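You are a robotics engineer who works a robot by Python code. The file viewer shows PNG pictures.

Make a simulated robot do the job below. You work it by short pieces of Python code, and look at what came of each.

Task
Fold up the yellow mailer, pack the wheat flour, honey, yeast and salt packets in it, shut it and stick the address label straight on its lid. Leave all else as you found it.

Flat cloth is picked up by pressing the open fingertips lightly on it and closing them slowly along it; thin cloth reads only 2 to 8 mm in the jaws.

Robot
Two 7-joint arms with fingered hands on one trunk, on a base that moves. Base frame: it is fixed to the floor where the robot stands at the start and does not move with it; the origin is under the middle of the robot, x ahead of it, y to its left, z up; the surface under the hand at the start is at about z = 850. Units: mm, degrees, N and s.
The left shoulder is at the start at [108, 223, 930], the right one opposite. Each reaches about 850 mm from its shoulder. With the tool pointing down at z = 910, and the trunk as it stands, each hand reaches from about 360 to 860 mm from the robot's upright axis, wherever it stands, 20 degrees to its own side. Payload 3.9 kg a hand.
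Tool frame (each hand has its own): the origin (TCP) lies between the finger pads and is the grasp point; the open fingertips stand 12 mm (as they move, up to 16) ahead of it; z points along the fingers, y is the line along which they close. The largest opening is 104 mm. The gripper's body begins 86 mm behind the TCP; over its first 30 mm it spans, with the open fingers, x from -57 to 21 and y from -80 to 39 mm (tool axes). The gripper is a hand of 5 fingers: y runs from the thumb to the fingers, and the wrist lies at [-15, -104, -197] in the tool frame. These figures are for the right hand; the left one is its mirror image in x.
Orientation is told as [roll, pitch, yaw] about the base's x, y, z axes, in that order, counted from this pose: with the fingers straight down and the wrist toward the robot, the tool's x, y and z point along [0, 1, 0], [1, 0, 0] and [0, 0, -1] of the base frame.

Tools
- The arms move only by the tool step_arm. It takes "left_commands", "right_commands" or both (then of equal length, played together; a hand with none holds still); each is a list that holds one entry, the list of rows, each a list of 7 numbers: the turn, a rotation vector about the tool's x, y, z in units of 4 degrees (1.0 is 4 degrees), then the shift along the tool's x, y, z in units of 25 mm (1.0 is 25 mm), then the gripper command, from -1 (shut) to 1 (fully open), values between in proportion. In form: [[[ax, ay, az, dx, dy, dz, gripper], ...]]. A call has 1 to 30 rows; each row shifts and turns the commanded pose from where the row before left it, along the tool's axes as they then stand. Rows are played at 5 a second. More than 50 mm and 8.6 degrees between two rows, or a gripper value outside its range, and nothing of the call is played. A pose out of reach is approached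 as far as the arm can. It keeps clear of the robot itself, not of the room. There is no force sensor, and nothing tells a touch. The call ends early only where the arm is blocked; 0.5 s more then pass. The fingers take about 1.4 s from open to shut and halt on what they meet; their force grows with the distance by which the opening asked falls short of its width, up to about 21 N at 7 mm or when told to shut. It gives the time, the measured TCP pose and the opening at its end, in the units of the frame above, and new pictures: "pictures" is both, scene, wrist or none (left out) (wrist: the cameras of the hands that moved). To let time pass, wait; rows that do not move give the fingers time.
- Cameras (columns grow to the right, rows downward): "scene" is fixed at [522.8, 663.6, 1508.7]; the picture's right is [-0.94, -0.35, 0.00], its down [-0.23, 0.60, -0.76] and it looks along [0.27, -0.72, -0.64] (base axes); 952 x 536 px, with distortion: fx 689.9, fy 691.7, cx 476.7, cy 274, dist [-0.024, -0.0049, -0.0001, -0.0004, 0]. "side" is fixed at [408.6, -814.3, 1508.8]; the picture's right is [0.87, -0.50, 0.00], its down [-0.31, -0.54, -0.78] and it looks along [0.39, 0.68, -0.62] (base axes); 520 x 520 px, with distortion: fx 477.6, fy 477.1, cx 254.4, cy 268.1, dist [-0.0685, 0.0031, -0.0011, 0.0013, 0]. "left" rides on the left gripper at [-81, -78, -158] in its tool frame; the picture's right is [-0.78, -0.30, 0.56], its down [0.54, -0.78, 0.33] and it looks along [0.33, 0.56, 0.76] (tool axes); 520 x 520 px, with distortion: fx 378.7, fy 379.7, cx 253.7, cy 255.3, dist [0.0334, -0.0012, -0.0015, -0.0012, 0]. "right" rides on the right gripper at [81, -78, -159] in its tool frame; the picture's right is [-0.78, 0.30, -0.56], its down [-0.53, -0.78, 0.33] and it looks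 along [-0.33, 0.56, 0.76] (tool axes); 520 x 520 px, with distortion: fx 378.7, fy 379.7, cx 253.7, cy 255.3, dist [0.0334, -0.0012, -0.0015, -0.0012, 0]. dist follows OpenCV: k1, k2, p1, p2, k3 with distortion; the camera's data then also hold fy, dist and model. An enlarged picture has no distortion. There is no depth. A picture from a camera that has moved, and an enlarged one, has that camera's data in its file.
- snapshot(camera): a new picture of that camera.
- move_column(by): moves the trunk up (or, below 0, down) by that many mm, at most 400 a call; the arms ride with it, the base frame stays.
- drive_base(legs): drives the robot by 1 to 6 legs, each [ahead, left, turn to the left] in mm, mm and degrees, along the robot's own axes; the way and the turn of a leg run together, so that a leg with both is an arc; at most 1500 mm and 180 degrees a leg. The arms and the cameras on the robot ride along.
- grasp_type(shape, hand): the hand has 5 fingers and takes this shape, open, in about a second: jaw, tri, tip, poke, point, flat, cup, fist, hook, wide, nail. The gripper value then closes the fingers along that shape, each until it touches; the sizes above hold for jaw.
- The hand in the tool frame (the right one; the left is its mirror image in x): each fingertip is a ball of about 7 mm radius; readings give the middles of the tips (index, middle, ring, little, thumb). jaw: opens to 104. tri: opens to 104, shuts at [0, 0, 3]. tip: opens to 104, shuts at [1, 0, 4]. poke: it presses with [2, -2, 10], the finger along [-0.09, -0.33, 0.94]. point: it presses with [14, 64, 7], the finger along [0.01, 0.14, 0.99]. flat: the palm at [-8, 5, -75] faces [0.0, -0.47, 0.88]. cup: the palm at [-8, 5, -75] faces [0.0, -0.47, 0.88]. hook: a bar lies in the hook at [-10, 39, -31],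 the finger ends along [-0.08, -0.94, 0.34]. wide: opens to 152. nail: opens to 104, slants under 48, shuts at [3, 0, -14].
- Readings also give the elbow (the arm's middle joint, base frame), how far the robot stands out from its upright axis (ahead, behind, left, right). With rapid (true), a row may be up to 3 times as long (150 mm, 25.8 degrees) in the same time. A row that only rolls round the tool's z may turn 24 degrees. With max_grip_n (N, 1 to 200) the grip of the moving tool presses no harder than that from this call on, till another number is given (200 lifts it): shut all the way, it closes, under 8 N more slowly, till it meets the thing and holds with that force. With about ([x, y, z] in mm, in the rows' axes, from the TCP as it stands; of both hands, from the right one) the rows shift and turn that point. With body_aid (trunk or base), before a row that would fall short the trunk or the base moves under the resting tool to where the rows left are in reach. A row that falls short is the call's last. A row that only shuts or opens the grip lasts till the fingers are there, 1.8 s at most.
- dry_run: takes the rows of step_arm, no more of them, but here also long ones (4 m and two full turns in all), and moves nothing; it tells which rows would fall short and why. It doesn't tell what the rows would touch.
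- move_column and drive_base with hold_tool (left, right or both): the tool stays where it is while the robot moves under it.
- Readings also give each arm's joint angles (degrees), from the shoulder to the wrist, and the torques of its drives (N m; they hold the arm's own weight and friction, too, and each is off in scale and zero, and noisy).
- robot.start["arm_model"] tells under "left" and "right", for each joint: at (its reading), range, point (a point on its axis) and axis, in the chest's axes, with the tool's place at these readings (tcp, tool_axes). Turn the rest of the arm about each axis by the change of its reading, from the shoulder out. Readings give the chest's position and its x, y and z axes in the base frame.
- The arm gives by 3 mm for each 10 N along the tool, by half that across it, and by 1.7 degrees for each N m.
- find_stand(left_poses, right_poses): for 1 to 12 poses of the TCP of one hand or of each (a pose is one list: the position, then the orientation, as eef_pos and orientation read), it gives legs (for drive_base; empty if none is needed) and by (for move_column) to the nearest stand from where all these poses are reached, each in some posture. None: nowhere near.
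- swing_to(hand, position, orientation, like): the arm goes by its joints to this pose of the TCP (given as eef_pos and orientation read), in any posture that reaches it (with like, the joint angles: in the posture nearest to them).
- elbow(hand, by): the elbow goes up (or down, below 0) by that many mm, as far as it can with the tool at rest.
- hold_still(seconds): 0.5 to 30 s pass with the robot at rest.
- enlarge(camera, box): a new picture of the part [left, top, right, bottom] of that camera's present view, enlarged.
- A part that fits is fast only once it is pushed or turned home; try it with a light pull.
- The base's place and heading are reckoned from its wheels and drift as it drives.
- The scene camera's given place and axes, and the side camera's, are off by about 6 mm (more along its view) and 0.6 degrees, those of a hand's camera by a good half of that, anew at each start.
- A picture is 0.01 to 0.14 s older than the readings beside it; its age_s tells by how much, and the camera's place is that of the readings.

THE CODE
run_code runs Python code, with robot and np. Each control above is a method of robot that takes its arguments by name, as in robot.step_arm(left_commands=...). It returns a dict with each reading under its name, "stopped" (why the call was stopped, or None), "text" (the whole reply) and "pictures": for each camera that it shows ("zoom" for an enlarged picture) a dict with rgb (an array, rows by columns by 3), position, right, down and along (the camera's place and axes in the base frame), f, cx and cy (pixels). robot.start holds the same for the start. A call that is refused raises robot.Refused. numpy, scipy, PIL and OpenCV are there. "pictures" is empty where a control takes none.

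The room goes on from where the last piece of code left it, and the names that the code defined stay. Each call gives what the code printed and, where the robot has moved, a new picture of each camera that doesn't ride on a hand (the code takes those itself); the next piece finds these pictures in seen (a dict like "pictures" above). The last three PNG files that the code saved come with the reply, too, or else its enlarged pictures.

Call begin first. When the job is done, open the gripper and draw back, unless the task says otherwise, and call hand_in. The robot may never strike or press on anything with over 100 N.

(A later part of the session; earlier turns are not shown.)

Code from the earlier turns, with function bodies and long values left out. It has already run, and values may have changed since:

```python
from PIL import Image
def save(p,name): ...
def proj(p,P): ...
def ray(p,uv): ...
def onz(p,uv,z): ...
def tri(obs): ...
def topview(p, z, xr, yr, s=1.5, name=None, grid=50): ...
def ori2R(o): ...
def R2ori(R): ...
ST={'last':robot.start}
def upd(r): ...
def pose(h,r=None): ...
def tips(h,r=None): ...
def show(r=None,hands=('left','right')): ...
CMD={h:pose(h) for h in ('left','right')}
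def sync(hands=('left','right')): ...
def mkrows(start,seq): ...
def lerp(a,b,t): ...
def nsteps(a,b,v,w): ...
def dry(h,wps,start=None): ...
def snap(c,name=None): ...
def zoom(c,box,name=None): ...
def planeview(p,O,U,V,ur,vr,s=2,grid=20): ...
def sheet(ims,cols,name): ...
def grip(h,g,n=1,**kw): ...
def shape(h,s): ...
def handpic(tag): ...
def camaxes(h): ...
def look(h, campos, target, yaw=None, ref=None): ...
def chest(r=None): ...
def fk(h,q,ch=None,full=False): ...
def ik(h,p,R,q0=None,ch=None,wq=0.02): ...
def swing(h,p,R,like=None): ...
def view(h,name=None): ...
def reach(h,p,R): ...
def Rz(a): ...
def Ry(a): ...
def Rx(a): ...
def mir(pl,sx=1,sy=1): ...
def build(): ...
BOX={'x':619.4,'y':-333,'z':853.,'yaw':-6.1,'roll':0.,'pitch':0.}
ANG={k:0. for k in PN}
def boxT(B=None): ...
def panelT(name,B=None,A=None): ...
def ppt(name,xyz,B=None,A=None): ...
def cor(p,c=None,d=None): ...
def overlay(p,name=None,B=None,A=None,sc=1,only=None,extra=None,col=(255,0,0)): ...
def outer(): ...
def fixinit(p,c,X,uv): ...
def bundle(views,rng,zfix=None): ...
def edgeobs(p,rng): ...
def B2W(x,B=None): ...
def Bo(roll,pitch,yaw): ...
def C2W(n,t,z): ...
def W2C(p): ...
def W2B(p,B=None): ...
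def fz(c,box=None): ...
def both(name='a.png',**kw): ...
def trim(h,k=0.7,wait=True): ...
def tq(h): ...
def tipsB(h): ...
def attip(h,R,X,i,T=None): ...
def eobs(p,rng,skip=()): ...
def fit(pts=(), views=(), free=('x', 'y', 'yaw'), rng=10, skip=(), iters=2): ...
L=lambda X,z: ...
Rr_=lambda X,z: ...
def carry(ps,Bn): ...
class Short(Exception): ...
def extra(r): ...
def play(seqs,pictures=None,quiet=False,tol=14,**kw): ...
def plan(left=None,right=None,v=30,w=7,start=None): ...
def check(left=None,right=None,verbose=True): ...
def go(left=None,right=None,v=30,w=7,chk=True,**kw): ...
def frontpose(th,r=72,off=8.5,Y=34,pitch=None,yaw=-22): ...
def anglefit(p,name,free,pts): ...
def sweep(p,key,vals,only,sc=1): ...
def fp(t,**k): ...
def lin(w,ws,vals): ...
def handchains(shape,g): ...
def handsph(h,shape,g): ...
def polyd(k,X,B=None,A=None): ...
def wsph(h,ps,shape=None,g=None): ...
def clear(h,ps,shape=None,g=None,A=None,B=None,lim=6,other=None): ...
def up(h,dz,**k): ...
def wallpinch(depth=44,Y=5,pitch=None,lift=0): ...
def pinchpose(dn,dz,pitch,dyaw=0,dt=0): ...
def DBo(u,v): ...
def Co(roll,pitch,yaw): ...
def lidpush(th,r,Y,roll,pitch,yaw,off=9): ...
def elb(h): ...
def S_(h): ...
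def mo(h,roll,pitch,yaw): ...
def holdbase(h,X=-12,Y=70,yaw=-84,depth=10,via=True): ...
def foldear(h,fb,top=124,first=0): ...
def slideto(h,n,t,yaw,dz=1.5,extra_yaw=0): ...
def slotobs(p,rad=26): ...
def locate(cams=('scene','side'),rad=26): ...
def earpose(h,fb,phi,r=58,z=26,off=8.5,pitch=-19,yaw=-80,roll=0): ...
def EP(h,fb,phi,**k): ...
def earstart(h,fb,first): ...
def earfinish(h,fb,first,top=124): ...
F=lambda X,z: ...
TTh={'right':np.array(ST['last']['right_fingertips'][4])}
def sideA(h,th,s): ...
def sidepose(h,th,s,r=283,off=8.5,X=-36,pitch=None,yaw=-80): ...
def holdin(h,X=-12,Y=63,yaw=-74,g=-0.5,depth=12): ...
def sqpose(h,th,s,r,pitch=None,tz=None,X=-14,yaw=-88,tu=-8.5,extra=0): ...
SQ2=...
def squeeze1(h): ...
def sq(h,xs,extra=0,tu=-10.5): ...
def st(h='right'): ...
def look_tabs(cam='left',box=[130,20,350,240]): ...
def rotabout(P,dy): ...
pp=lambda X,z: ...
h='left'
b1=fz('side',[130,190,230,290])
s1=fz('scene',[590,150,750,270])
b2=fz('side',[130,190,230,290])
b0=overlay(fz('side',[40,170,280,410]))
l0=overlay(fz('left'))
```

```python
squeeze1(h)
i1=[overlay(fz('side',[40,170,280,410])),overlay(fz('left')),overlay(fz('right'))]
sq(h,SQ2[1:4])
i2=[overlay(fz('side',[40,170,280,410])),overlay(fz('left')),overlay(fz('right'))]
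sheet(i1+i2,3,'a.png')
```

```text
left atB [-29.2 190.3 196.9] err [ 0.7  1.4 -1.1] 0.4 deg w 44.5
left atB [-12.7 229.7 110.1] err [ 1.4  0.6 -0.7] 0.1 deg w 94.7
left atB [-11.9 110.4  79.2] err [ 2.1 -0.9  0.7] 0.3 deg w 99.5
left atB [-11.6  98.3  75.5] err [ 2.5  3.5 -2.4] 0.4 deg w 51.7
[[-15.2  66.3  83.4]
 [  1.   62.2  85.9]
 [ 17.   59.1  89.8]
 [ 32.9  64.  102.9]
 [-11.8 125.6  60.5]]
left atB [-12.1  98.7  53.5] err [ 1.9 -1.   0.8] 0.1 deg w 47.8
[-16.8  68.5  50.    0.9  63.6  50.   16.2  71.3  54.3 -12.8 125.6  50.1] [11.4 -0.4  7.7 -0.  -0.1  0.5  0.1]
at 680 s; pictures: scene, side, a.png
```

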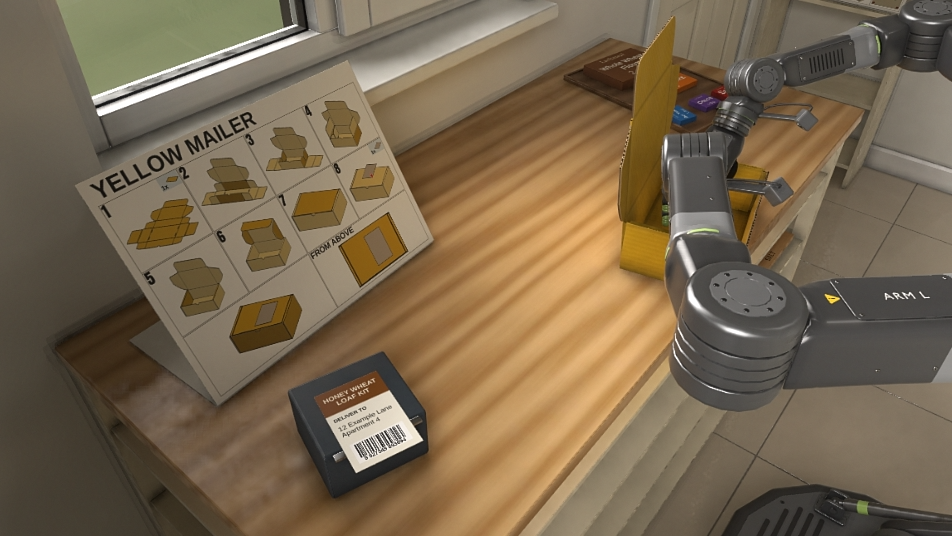

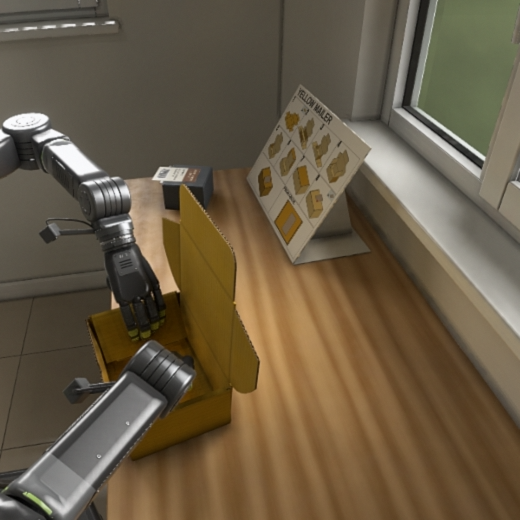

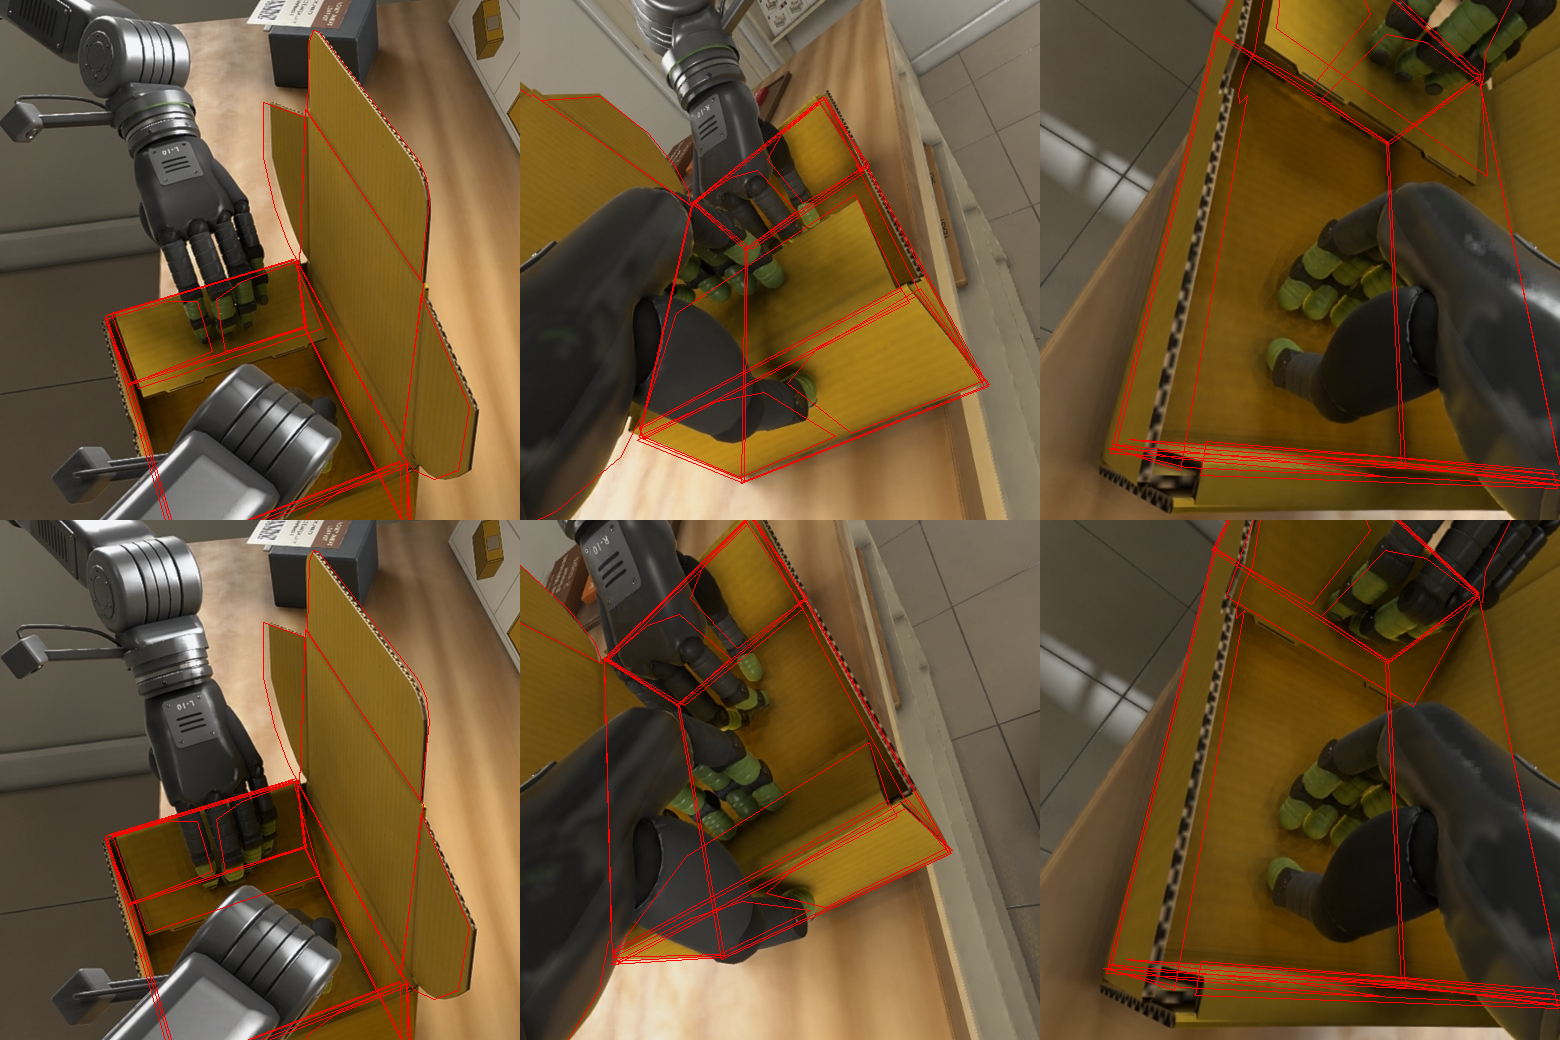

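```python
def shiftB(dx,dy):
    c=B2W([dx,dy,0]); BOX.update(x=c[0],y=c[1])
shiftB(1,-4.5)
sq(h,SQ2[4:6]); st(h)
i2=[overlay(fz('side',[40,170,280,410])),overlay(fz('left')),overlay(fz('right')),look_tabs('right',[170,0,390,220])]
sheet(i2,2,'a.png')
```

```text
left atB [-12.6 110.8  38.3] err [1.4 1.7 1.4] 0.2 deg w 36.0
[-18.4  90.8  33.6  -0.4  85.6  33.9  15.5  87.2  36.9 -13.9 131.1  37.2] [10.2 -1.7  8.1  0.  -0.   1.8 -0. ]
 w 36.0 [-18.4  90.8  33.6  -0.4  85.6  33.9  15.5  87.2  36.9 -13.9 131.1  37.2] [10.2 -1.7  8.1  0.  -0.   1.8 -0. ]
at 681 s; pictures: scene, side, a.png
```

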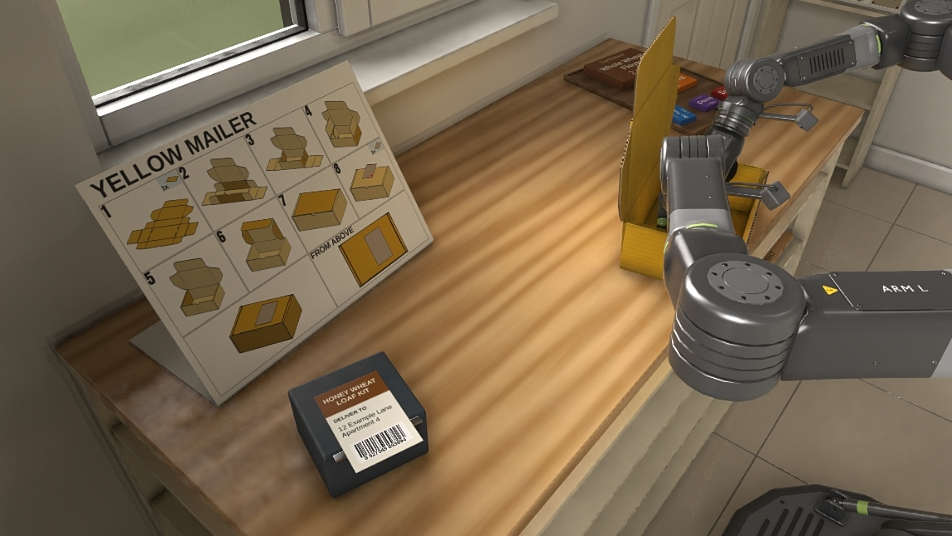

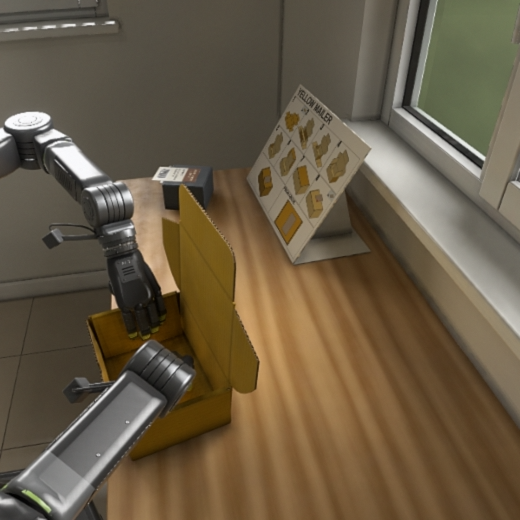

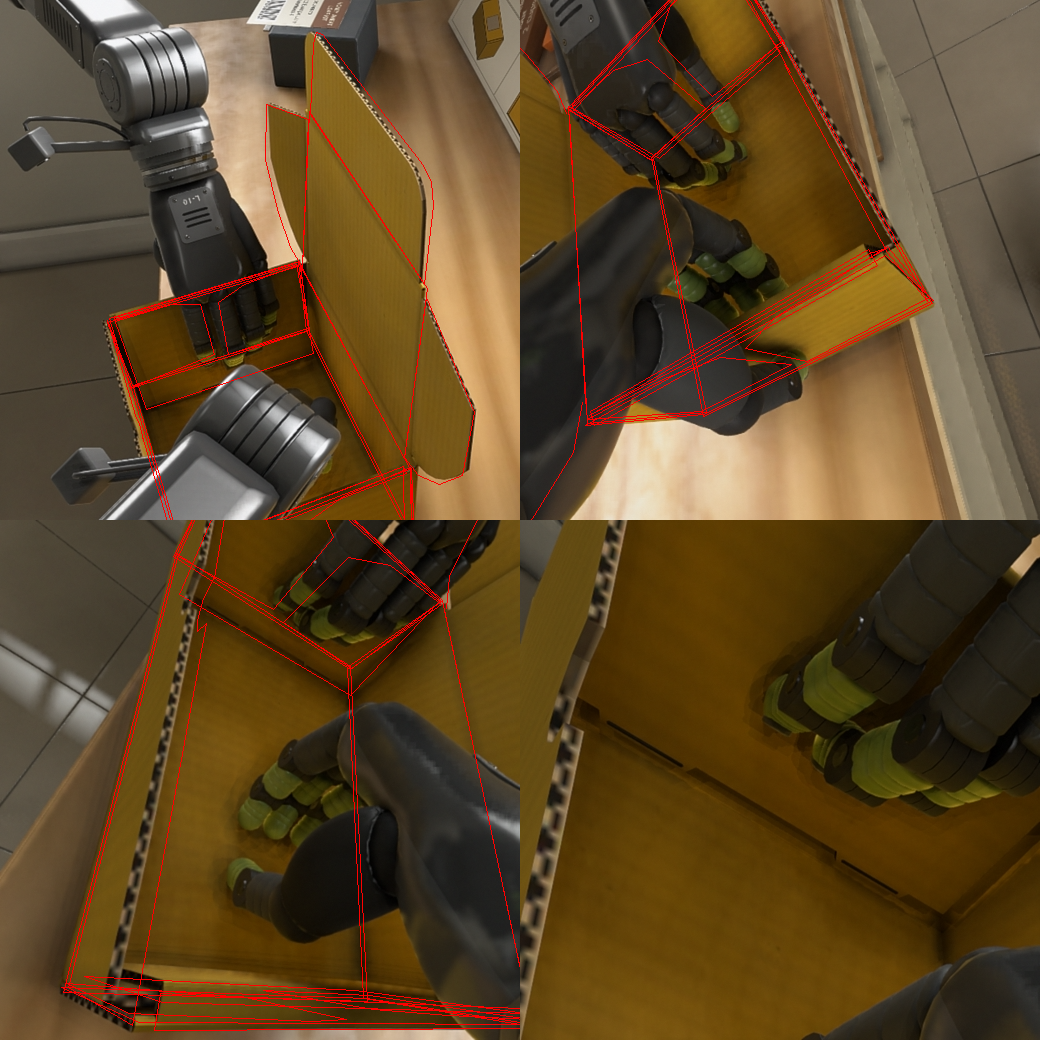

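```python
Rw=mo(h,0,-2,-90)
go(left=(B2W([-14,114,24]),Rw,-0.35),v=5,w=3); st(h); i1=look_tabs('right',[170,0,390,220])
grip(h,-1); st(h); i2=look_tabs('right',[170,0,390,220])
ims=[i1,i2]
for Y,z in ((119,25),(123,27),(126,25),(127.5,20)):
    go(left=(B2W([-14,Y,z]),Rw),v=2); st(h); ims.append(look_tabs('right',[170,0,390,220]))
    if ST['last']['left_width']<8.6: break
sheet(ims,3,'a.png')
```

```text
left atB [-12.6 113.4  25.3] err [ 1.4 -0.6  1.3] 0.2 deg w 32.9
 w 32.9 [-20.1  93.3  22.9  -0.9  90.1  23.   14.2  89.9  27.2 -13.1 133.5  22.1] [11.3  1.5  8.8 -0.1  0.1  0.6 -0.2]
 w 27.3 [-17.7  94.1  20.9  -0.9  93.2  20.3  15.4  95.1  24.2 -11.9 129.8  20.8] [11.6  0.5 10.2  0.1  0.3  1.3  0. ]
left atB [-12.5 117.7  24.8] err [ 1.5 -1.3 -0.2] 0.1 deg w 18.2
 w 18.2 [-18.1 104.   22.9  -2.6 103.2  22.5  14.5 102.6  24.9 -12.9 130.5  23.6] [13.3  0.3 10.7  0.8  0.6  1.4  0.2]
left atB [-12.7 121.5  25.4] err [ 1.3 -1.5 -1.6] 0.2 deg w 9.4
 w 9.4 [-17.8 111.7  23.   -1.9 111.6  22.6  14.4 111.2  25.9 -12.3 129.7  22.8] [13.8  0.5 12.5 -0.   0.5  1.6  0.1]
left atB [-13.3 122.2  24.2] err [ 0.7 -3.8 -0.8] 0.4 deg w 8.7
 w 8.7 [-19.5 111.4  21.7  -2.4 112.3  21.5  13.9 111.9  24.8 -12.8 130.4  21.6] [13.2  3.  10.8 -0.5  0.   0.6  0.1]
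left atB [-13.3 122.5  23.7] err [ 0.7 -5.   3.7] 0.6 deg w 8.7
 w 8.7 [-19.5 111.7  21.2  -2.  111.6  21.2  13.7 111.1  24.1 -12.8 130.7  21.1] [10.4  3.5  7.6 -1.1 -0.4 -0.5  0. ]
at 688 s; pictures: scene, side, a.png
```

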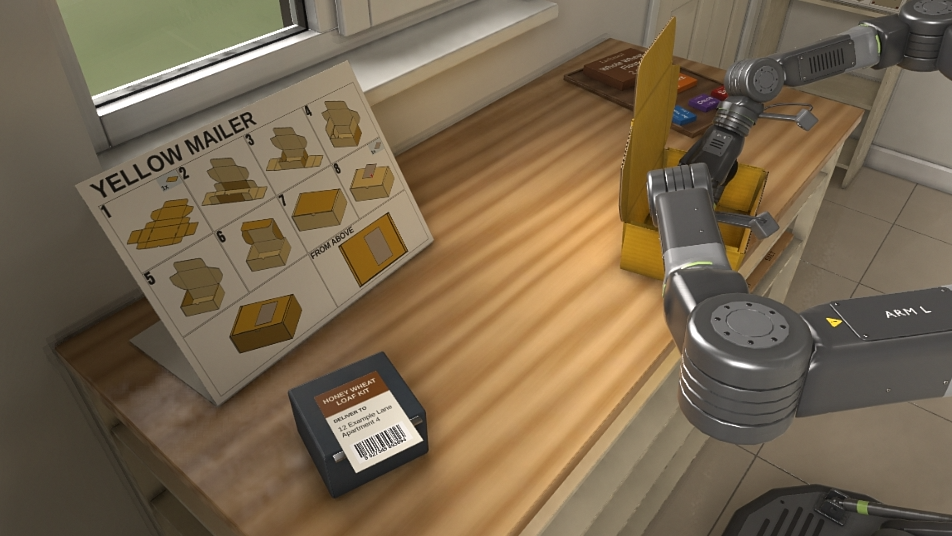

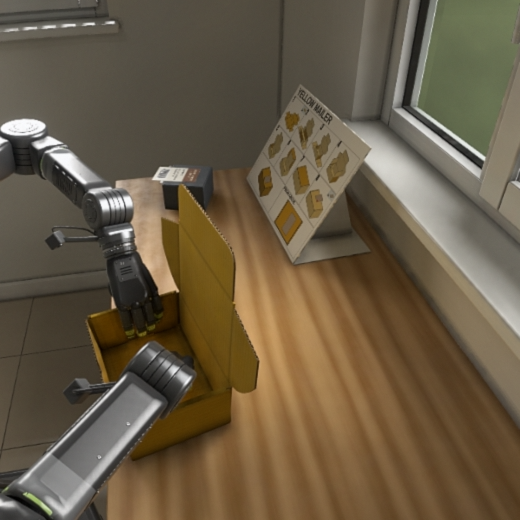

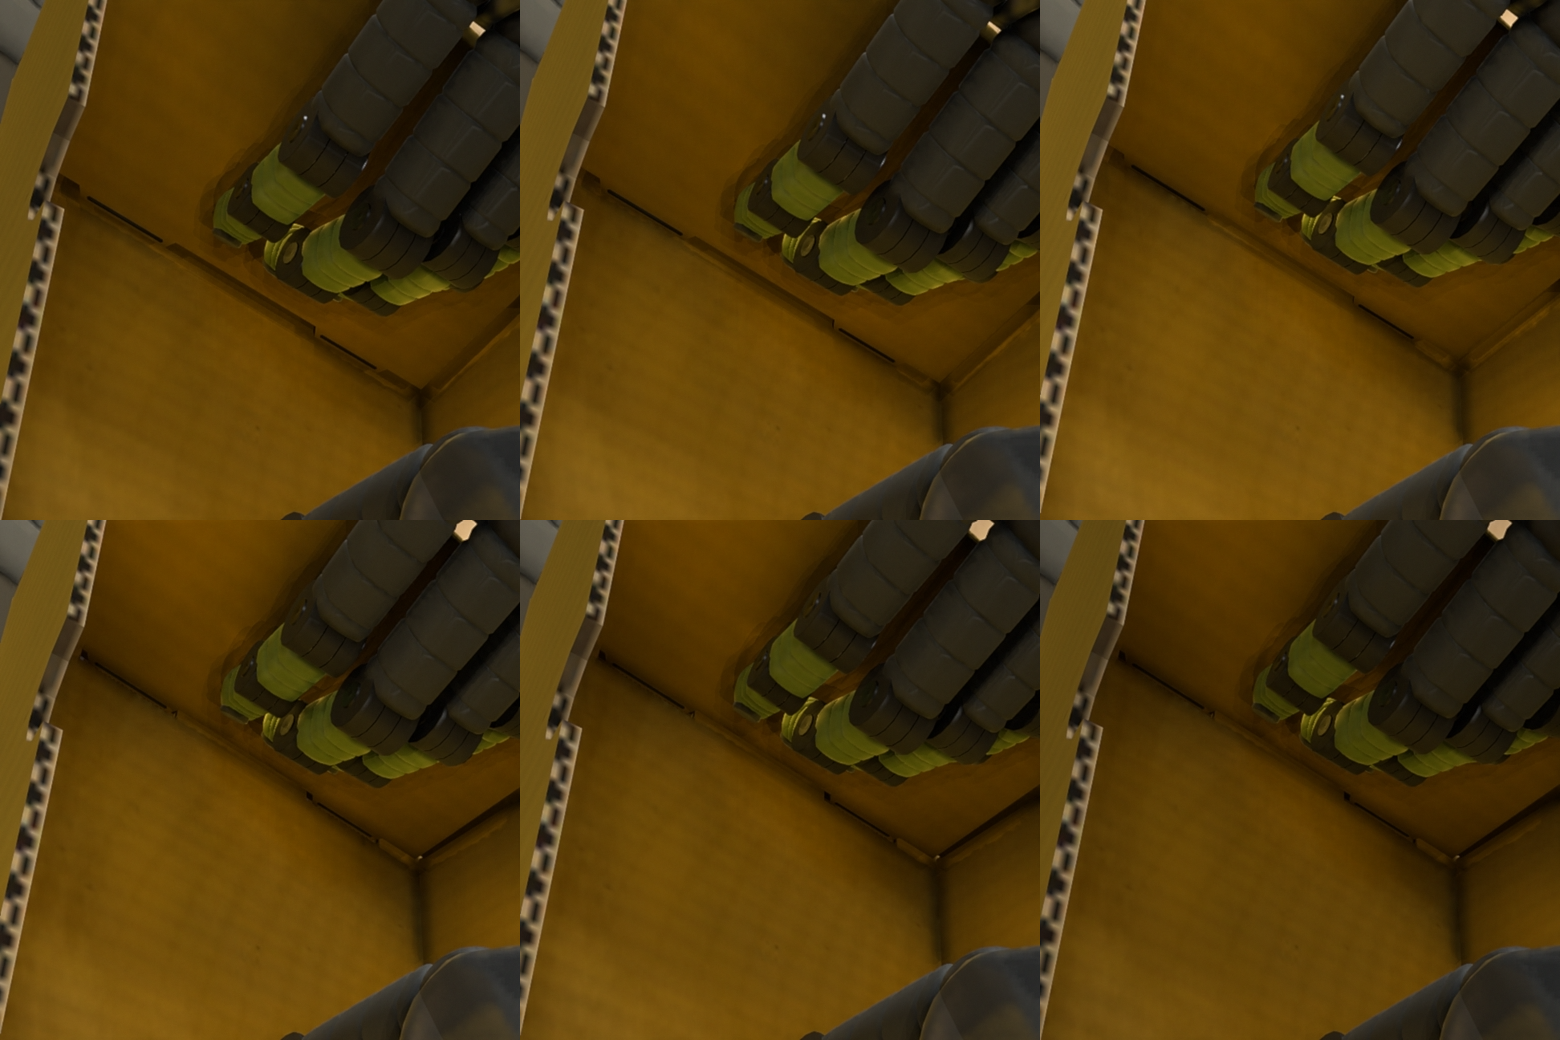

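```python
go(left=(B2W([-14,121,24]),Rw),v=3); grip(h,-0.3); ANG.update(sideA(h,90,180))
i1=look_tabs('right',[170,0,390,220])
up('left',125)
i2=look_tabs('right',[170,0,390,220])
sheet([i1,i2,overlay(fz('left')),overlay(fz('side',[40,170,280,410]))],2,'a.png')
```

```text
left atB [-12.1 122.8  24.2] err [1.9 1.8 0.2] 0.2 deg w 8.7
left atB [-13.8 121.  149.4] err [ 0.2 -0.   0.4] 0.1 deg w 36.2
at 692 s; pictures: scene, side, a.png
```

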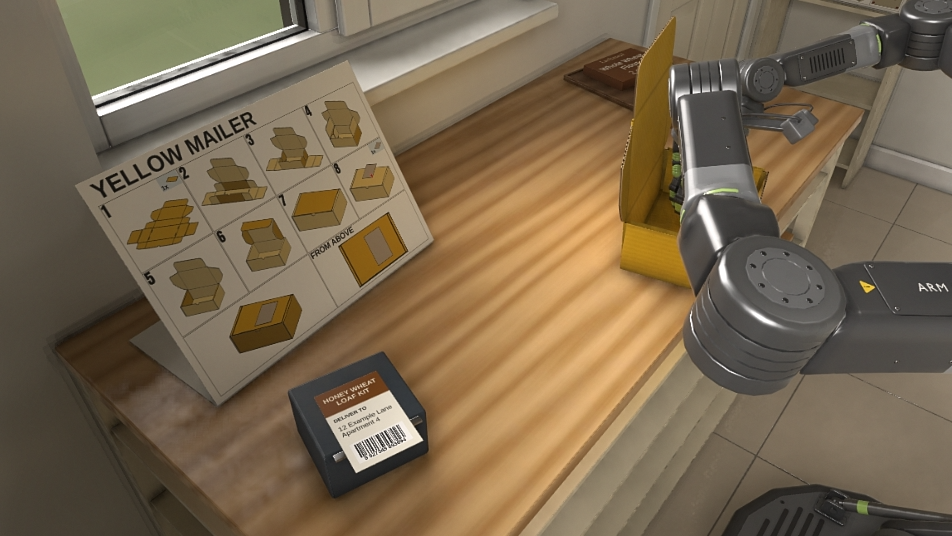

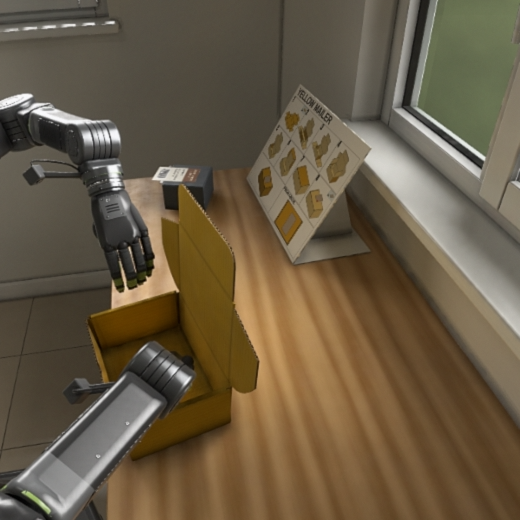

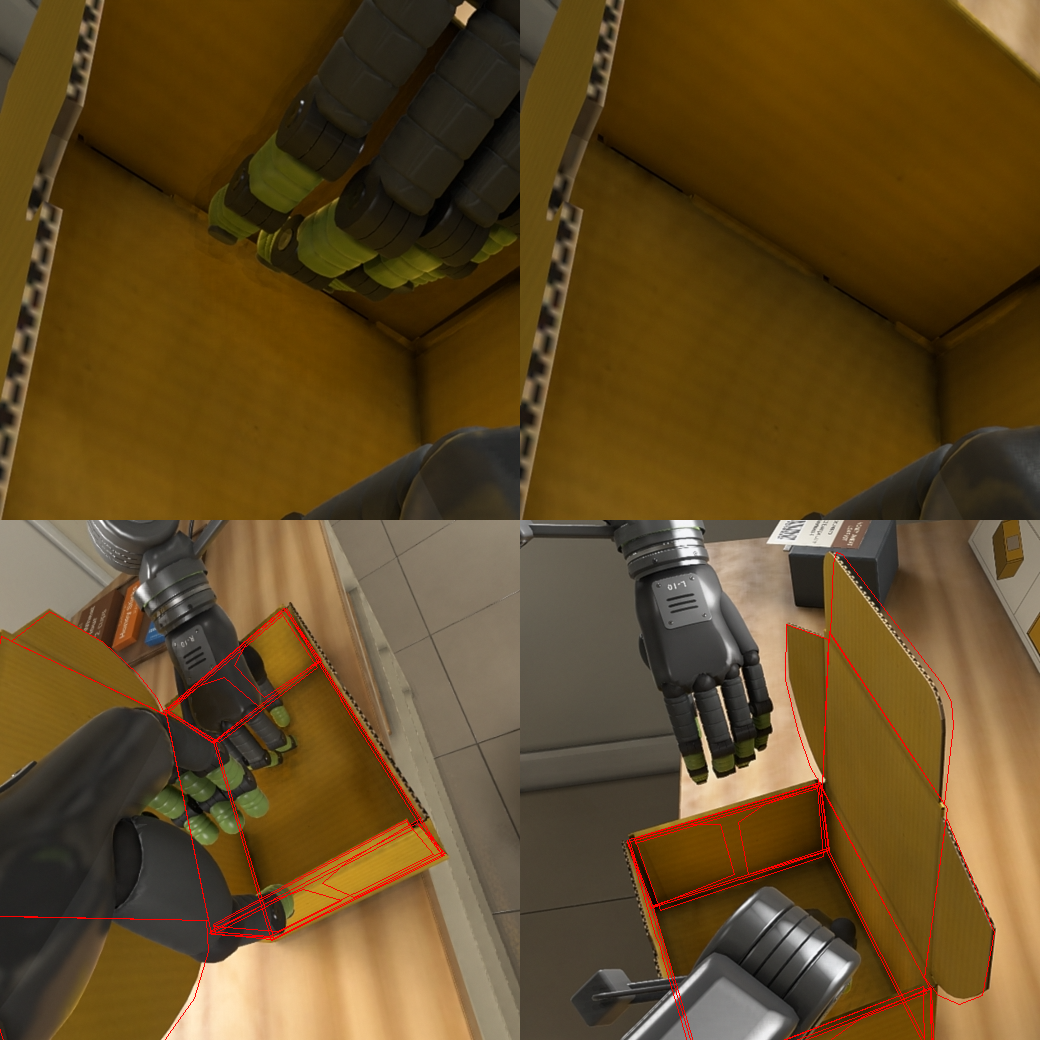

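```python
up('right',14,v=5); up('right',125)
RL=mo('left',0,-2,-90); RR=mo('right',0,-2,-90)
go(left=(B2W([-5,119,140]),RL,-0.3),right=(B2W([-5,-119,140]),RR,-0.3))
a=fz('left'); b=fz('right'); c=fz('side',[40,220,280,460])
sheet([overlay(a),overlay(b),overlay(c)],3,'a.png')
print(clear('left',(B2W([-5,119,50]),RL),'jaw',-0.3),clear('right',(B2W([-5,-119,50]),RR),'jaw',-0.3))
```

```text
right atB [-13.7 -58.3  12.3] err [-0.7  0.2 -0.5] 0.4 deg w 27.2
right atB [-13.2 -59.6 137.9] err [-0.2 -1.1  0.1] 0.4 deg w 27.2
left atB [ -3.9 118.6 140.5] err [ 1.1 -0.4  0.5] 0.2 deg w 36.2
right atB [  -5.2 -120.2  139.8] err [-0.2 -1.2 -0.2] 0.4 deg w 35.8
[] []
at 697 s; pictures: scene, side, a.png
```

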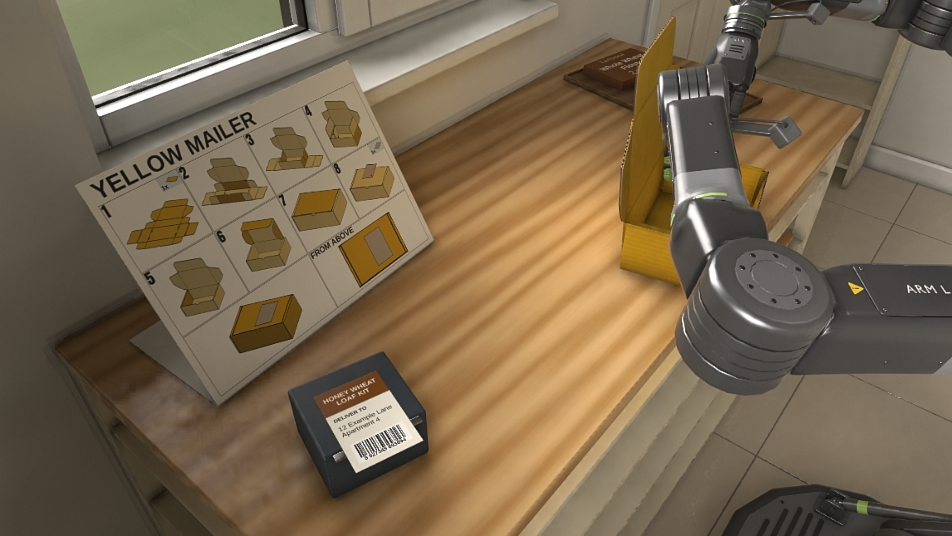

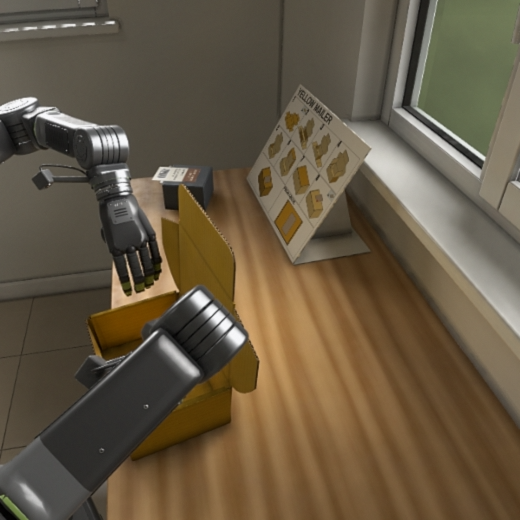

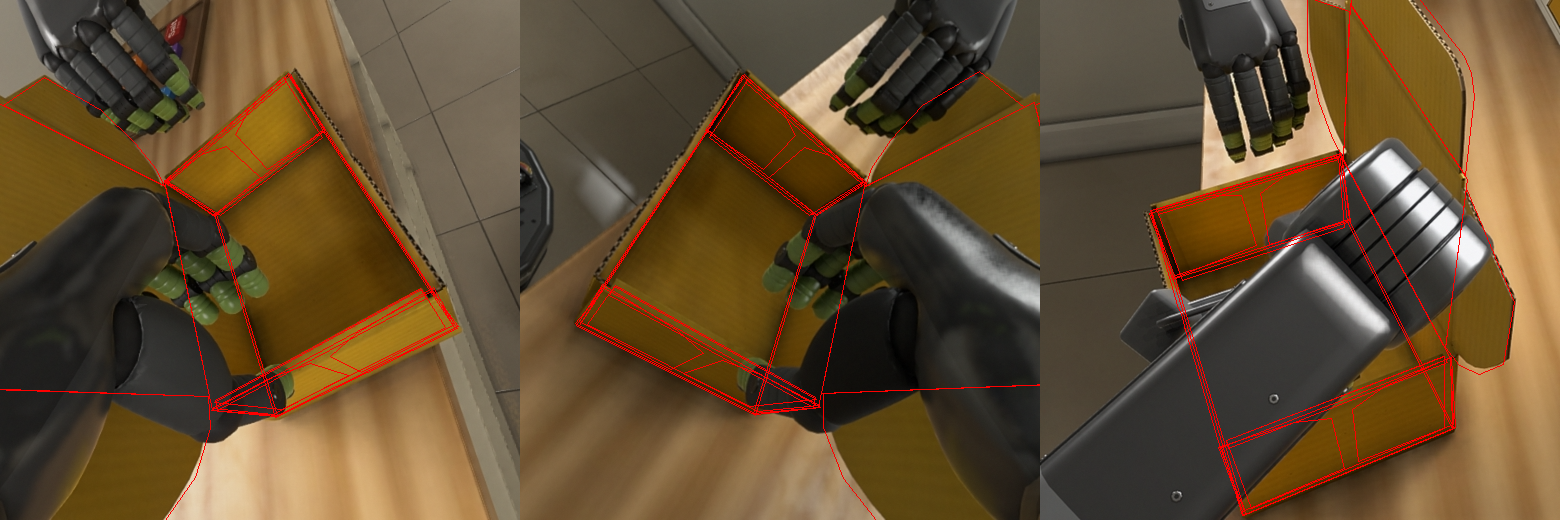

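```python
ANG['front']=84.5
go(left=(B2W([-5,119.5,52]),RL),right=(B2W([-5,-119,52]),RR),v=15)
play({'left':[(*CMD['left'],-1)],'right':[(*CMD['right'],-1)]})
Bn=dict(BOX); c=C2W(612,-150,BOX['z']); Bn.update(x=c[0],y=c[1],yaw=-17.6)
def interpB(B0,B1,t,dz=0): return dict(B0,x=B0['x']+(B1['x']-B0['x'])*t,y=B0['y']+(B1['y']-B0['y'])*t,yaw=B0['yaw']+(B1['yaw']-B0['yaw'])*t,z=B0['z']+dz)
Bs=[interpB(BOX,Bn,0,6)]+[interpB(BOX,Bn,t,6) for t in (.25,.5,.75,1)]+[interpB(BOX,Bn,1,0)]
L=[carry(CMD['left'],B) for B in Bs]; Rr=[carry(CMD['right'],B) for B in Bs]
go(left=L,right=Rr,v=6,w=2); BOX.update(Bn)
play({'left':[(*CMD['left'],-0.3)],'right':[(*CMD['right'],-0.3)]})
go(left=(CMD['left'][0]+[0,0,90],None),right=(CMD['right'][0]+[0,0,90],None))
a=fz('left'); b=fz('right'); c=fz('side',[40,220,280,460])
sheet([overlay(a),overlay(b),overlay(c)],3,'a.png'); show(); print(ST['last']['text'])
```

```text
left atB [ -4.3 120.1  53.5] err [0.7 0.6 1.5] 0.2 deg w 36.2
right atB [  -5.1 -118.9   50.2] err [-0.1  0.1 -1.8] 0.4 deg w 35.8
left atB [ -4.7 117.6  52.8] err [ 0.3 -1.9  0.8] 0.2 deg w 1.0
right atB [  -6.  -116.3   51.7] err [-1.   2.7 -0.3] 0.9 deg w 2.4
left atB [38.  79.5 53.4] err [-0.8 -2.6  1.4] 0.2 deg w 0.8
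right atB [ -16.2 -149.9   50.1] err [ 0.2  0.1 -1.9] 0.7 deg w 1.6
left atB [ -4.4 118.3  51.9] err [ 0.6 -1.2 -0.1] 0.7 deg w 35.2
right atB [  -5.  -120.1   49.9] err [-0.  -1.1 -2.1] 0.5 deg w 34.9
left atB [ -4.  119.8 142.3] err [1.  0.3 0.3] 0.7 deg w 35.2
right atB [  -5.3 -120.4  142.4] err [-0.3 -1.4  0.4] 0.5 deg w 35.0
t 706.8 stopped: None base [69.1, -131.3, -17.8] chest [67.5, -131.7, 1121.0]
  left [570.4, -212.6, 995.6] [-0.4, -2.1, -107.0] w 35.2 jaw q [99.5, 36.6, -83.6, 86.8, 118.3, -69.0, -41.7] elb [486.7, 159.3, 1143.5]
  right [496.5, -441.2, 995.7] [0.1, -2.3, 72.8] w 35.0 jaw q [104.0, 47.8, -90.5, 86.6, 126.9, -72.1, -54.5] elb [188.5, -642.6, 1155.1]
time: 706.8
left_eef_pos: [570.4, -212.6, 995.6]
left_orientation: [-0.4, -2.1, -107.0]
left_width: 35.2
left_shape: jaw
left_fingertips: [[-6.6, 25.4, 3.4], [11.2, 25.1, 4.8], [27.0, 25.9, 0.1], [42.0, 26.3, -11.7], [0.1, -26.1, 3.2]]
left_joint angles: [99.5, 36.6, -83.6, 86.8, 118.3, -69.0, -41.7]
left_joint torques: [14.83, -0.26, 9.91, -1.0, 0.47, 0.64, 0.06]
left_elbow: [486.7, 159.3, 1143.5]
right_eef_pos: [496.5, -441.2, 995.7]
right_orientation: [0.1, -2.3, 72.8]
right_width: 35.0
right_shape: jaw
right_fingertips: [[6.0, 25.2, 3.9], [-11.0, 25.1, 4.1], [-28.2, 26.2, 1.0], [-42.4, 28.7, -10.9], [0.0, -26.2, 3.7]]
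right_joint angles: [104.0, 47.8, -90.5, 86.6, 126.9, -72.1, -54.5]
right_joint torques: [15.05, -1.48, 5.95, -1.45, 0.44, 0.3, -0.04]
right_elbow: [188.5, -642.6, 1155.1]
left joints allow a turn about the tool's z of: [120.0, -220.0]
right joints allow a turn about the tool's z of: [230.0, -120.0]
trunk travel left (down, up): [-236.0, 155.0]
robot x, y, heading: [69.1, -131.3, -17.8]
stands out: [568.0, 400.0, 473.0, 520.0]
chest position: [67.5, -131.7, 1121.0]
chest axes: [[0.9502, -0.2986, -0.0898], [0.2998, 0.954, 0.0003], [0.0856, -0.0272, 0.996]]
at 707 s; pictures: scene, side, a.png
```

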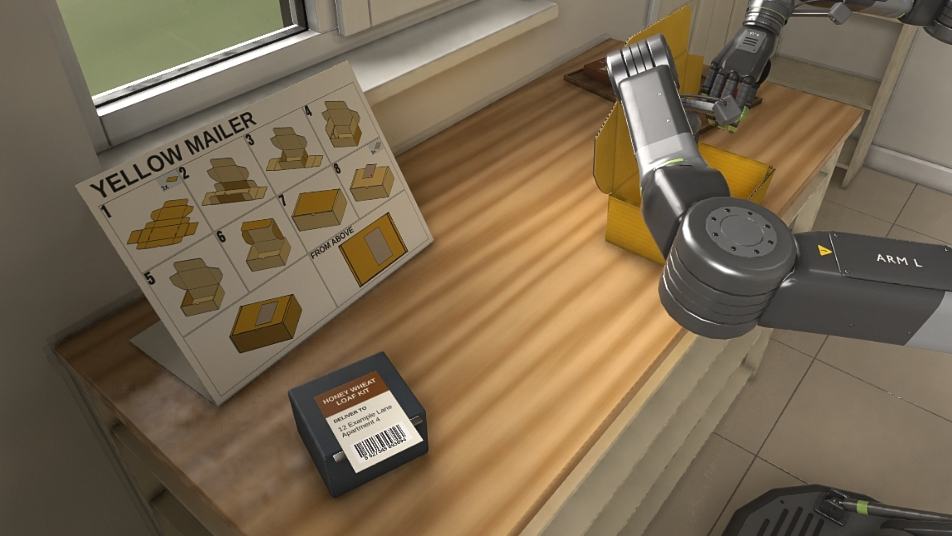

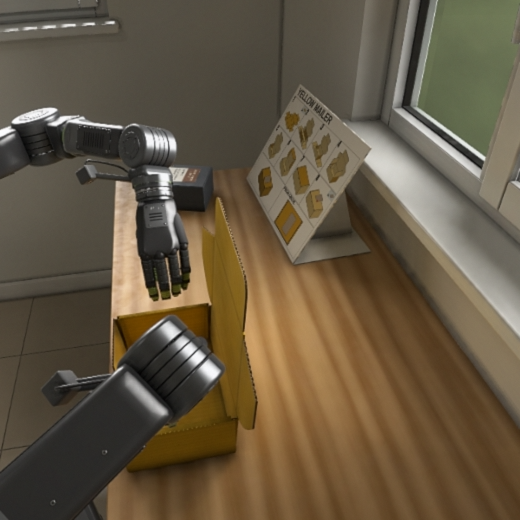

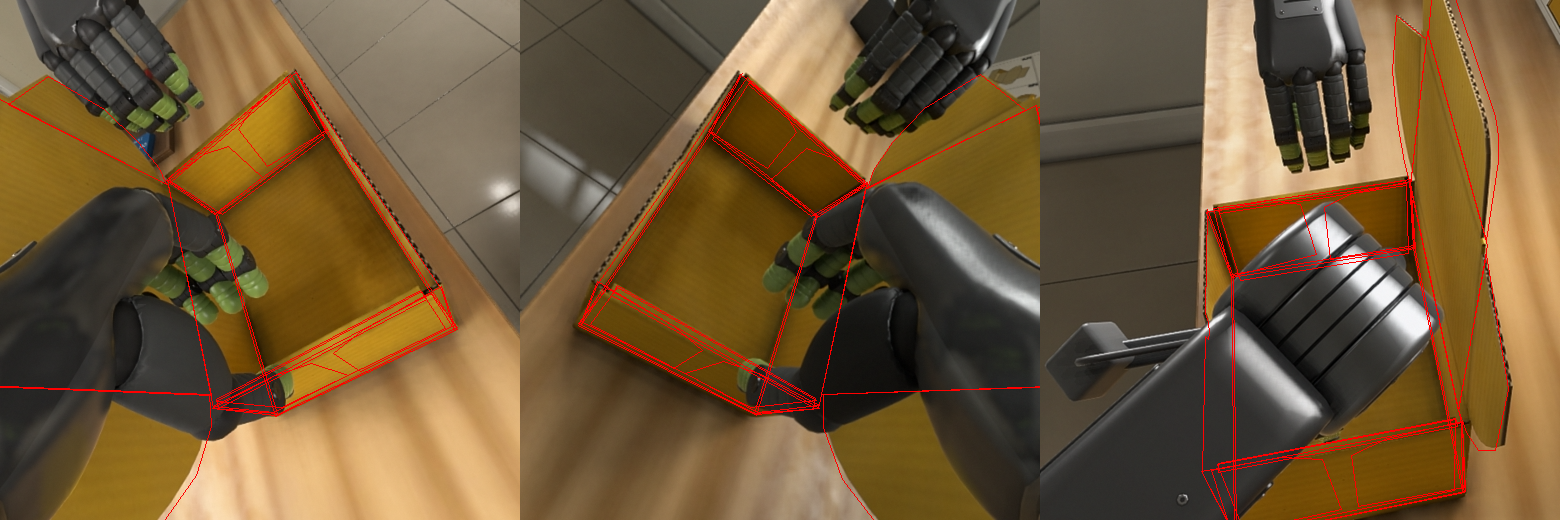

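```python
go(left=[(B2W([-30,150,200]),RL),(C2W(480,200,1060),Co(0,-5,-60))],right=[(B2W([-30,-160,200]),RR),(C2W(540,-420,1090),Co(0,-10,30))])
p,R=look('right',C2W(600,-480,1270),C2W(860,-600,860),ref=Co(0,-10,-20)); print(W2C(p),R2ori(R))
print(reach('right',p,R))
```

```text
left atB [-131.3  350.3  207. ] err [0.7 0.3 0.3] 0.3 deg w 35.2
right atB [ -73.  -270.5  235.6] err [-1.  -0.5 -1.1] 0.5 deg w 35.0
[ 669.2 -532.6 1095.7] [ 15.   -0.2 -29.6]
True
at 711 s; pictures: scene, side
```

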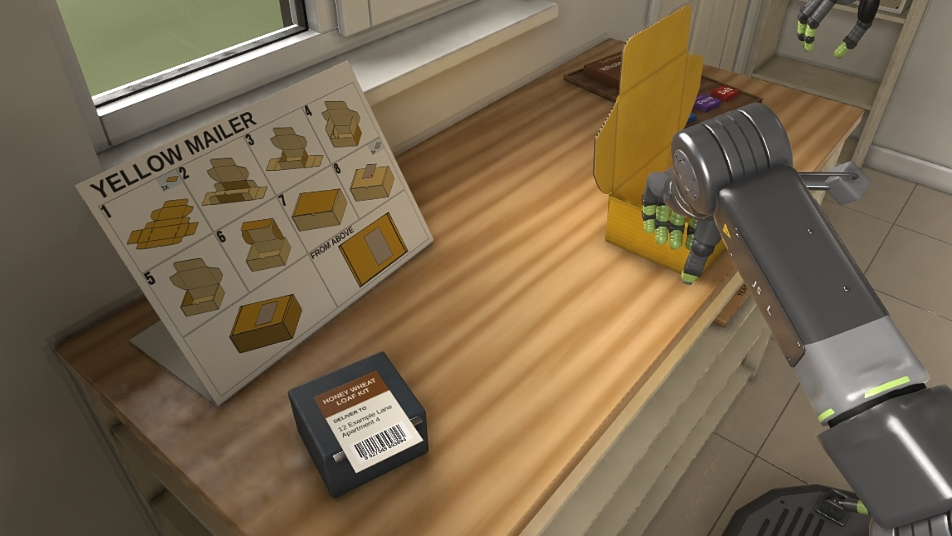

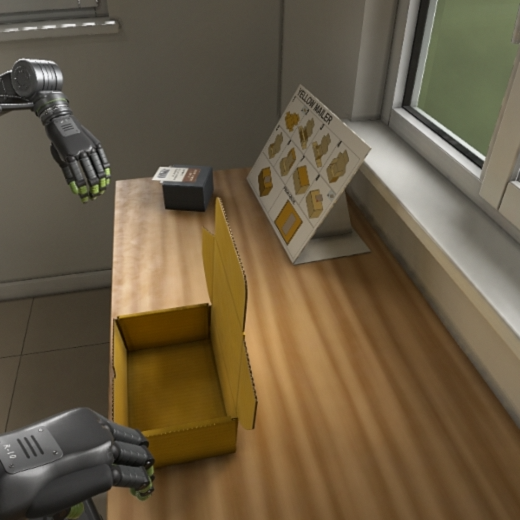

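```python
grip('right',-1)
p,R=look('right',C2W(640,-520,1270),C2W(760,-620,860),ref=Co(0,-10,-20))
go(right=(p,R)); T1=fz('right'); 
p,R=look('right',C2W(560,-640,1150),C2W(740,-660,860),ref=Co(0,-10,10))
go(right=(p,R)); T2=fz('right')
sheet([Image.fromarray(T1['rgb']).resize((936,936)),Image.fromarray(T2['rgb']).resize((936,936))],2,'a.png')
```

```text
right atB [  46.6 -418.1  227.6] err [ 0.5 -1.7 -0.8] 0.4 deg w 0.0
right atB [  24.2 -521.9  117. ] err [ 0.8 -0.3 -2.9] 0.4 deg w 0.0
at 718 s; pictures: scene, side, a.png
```

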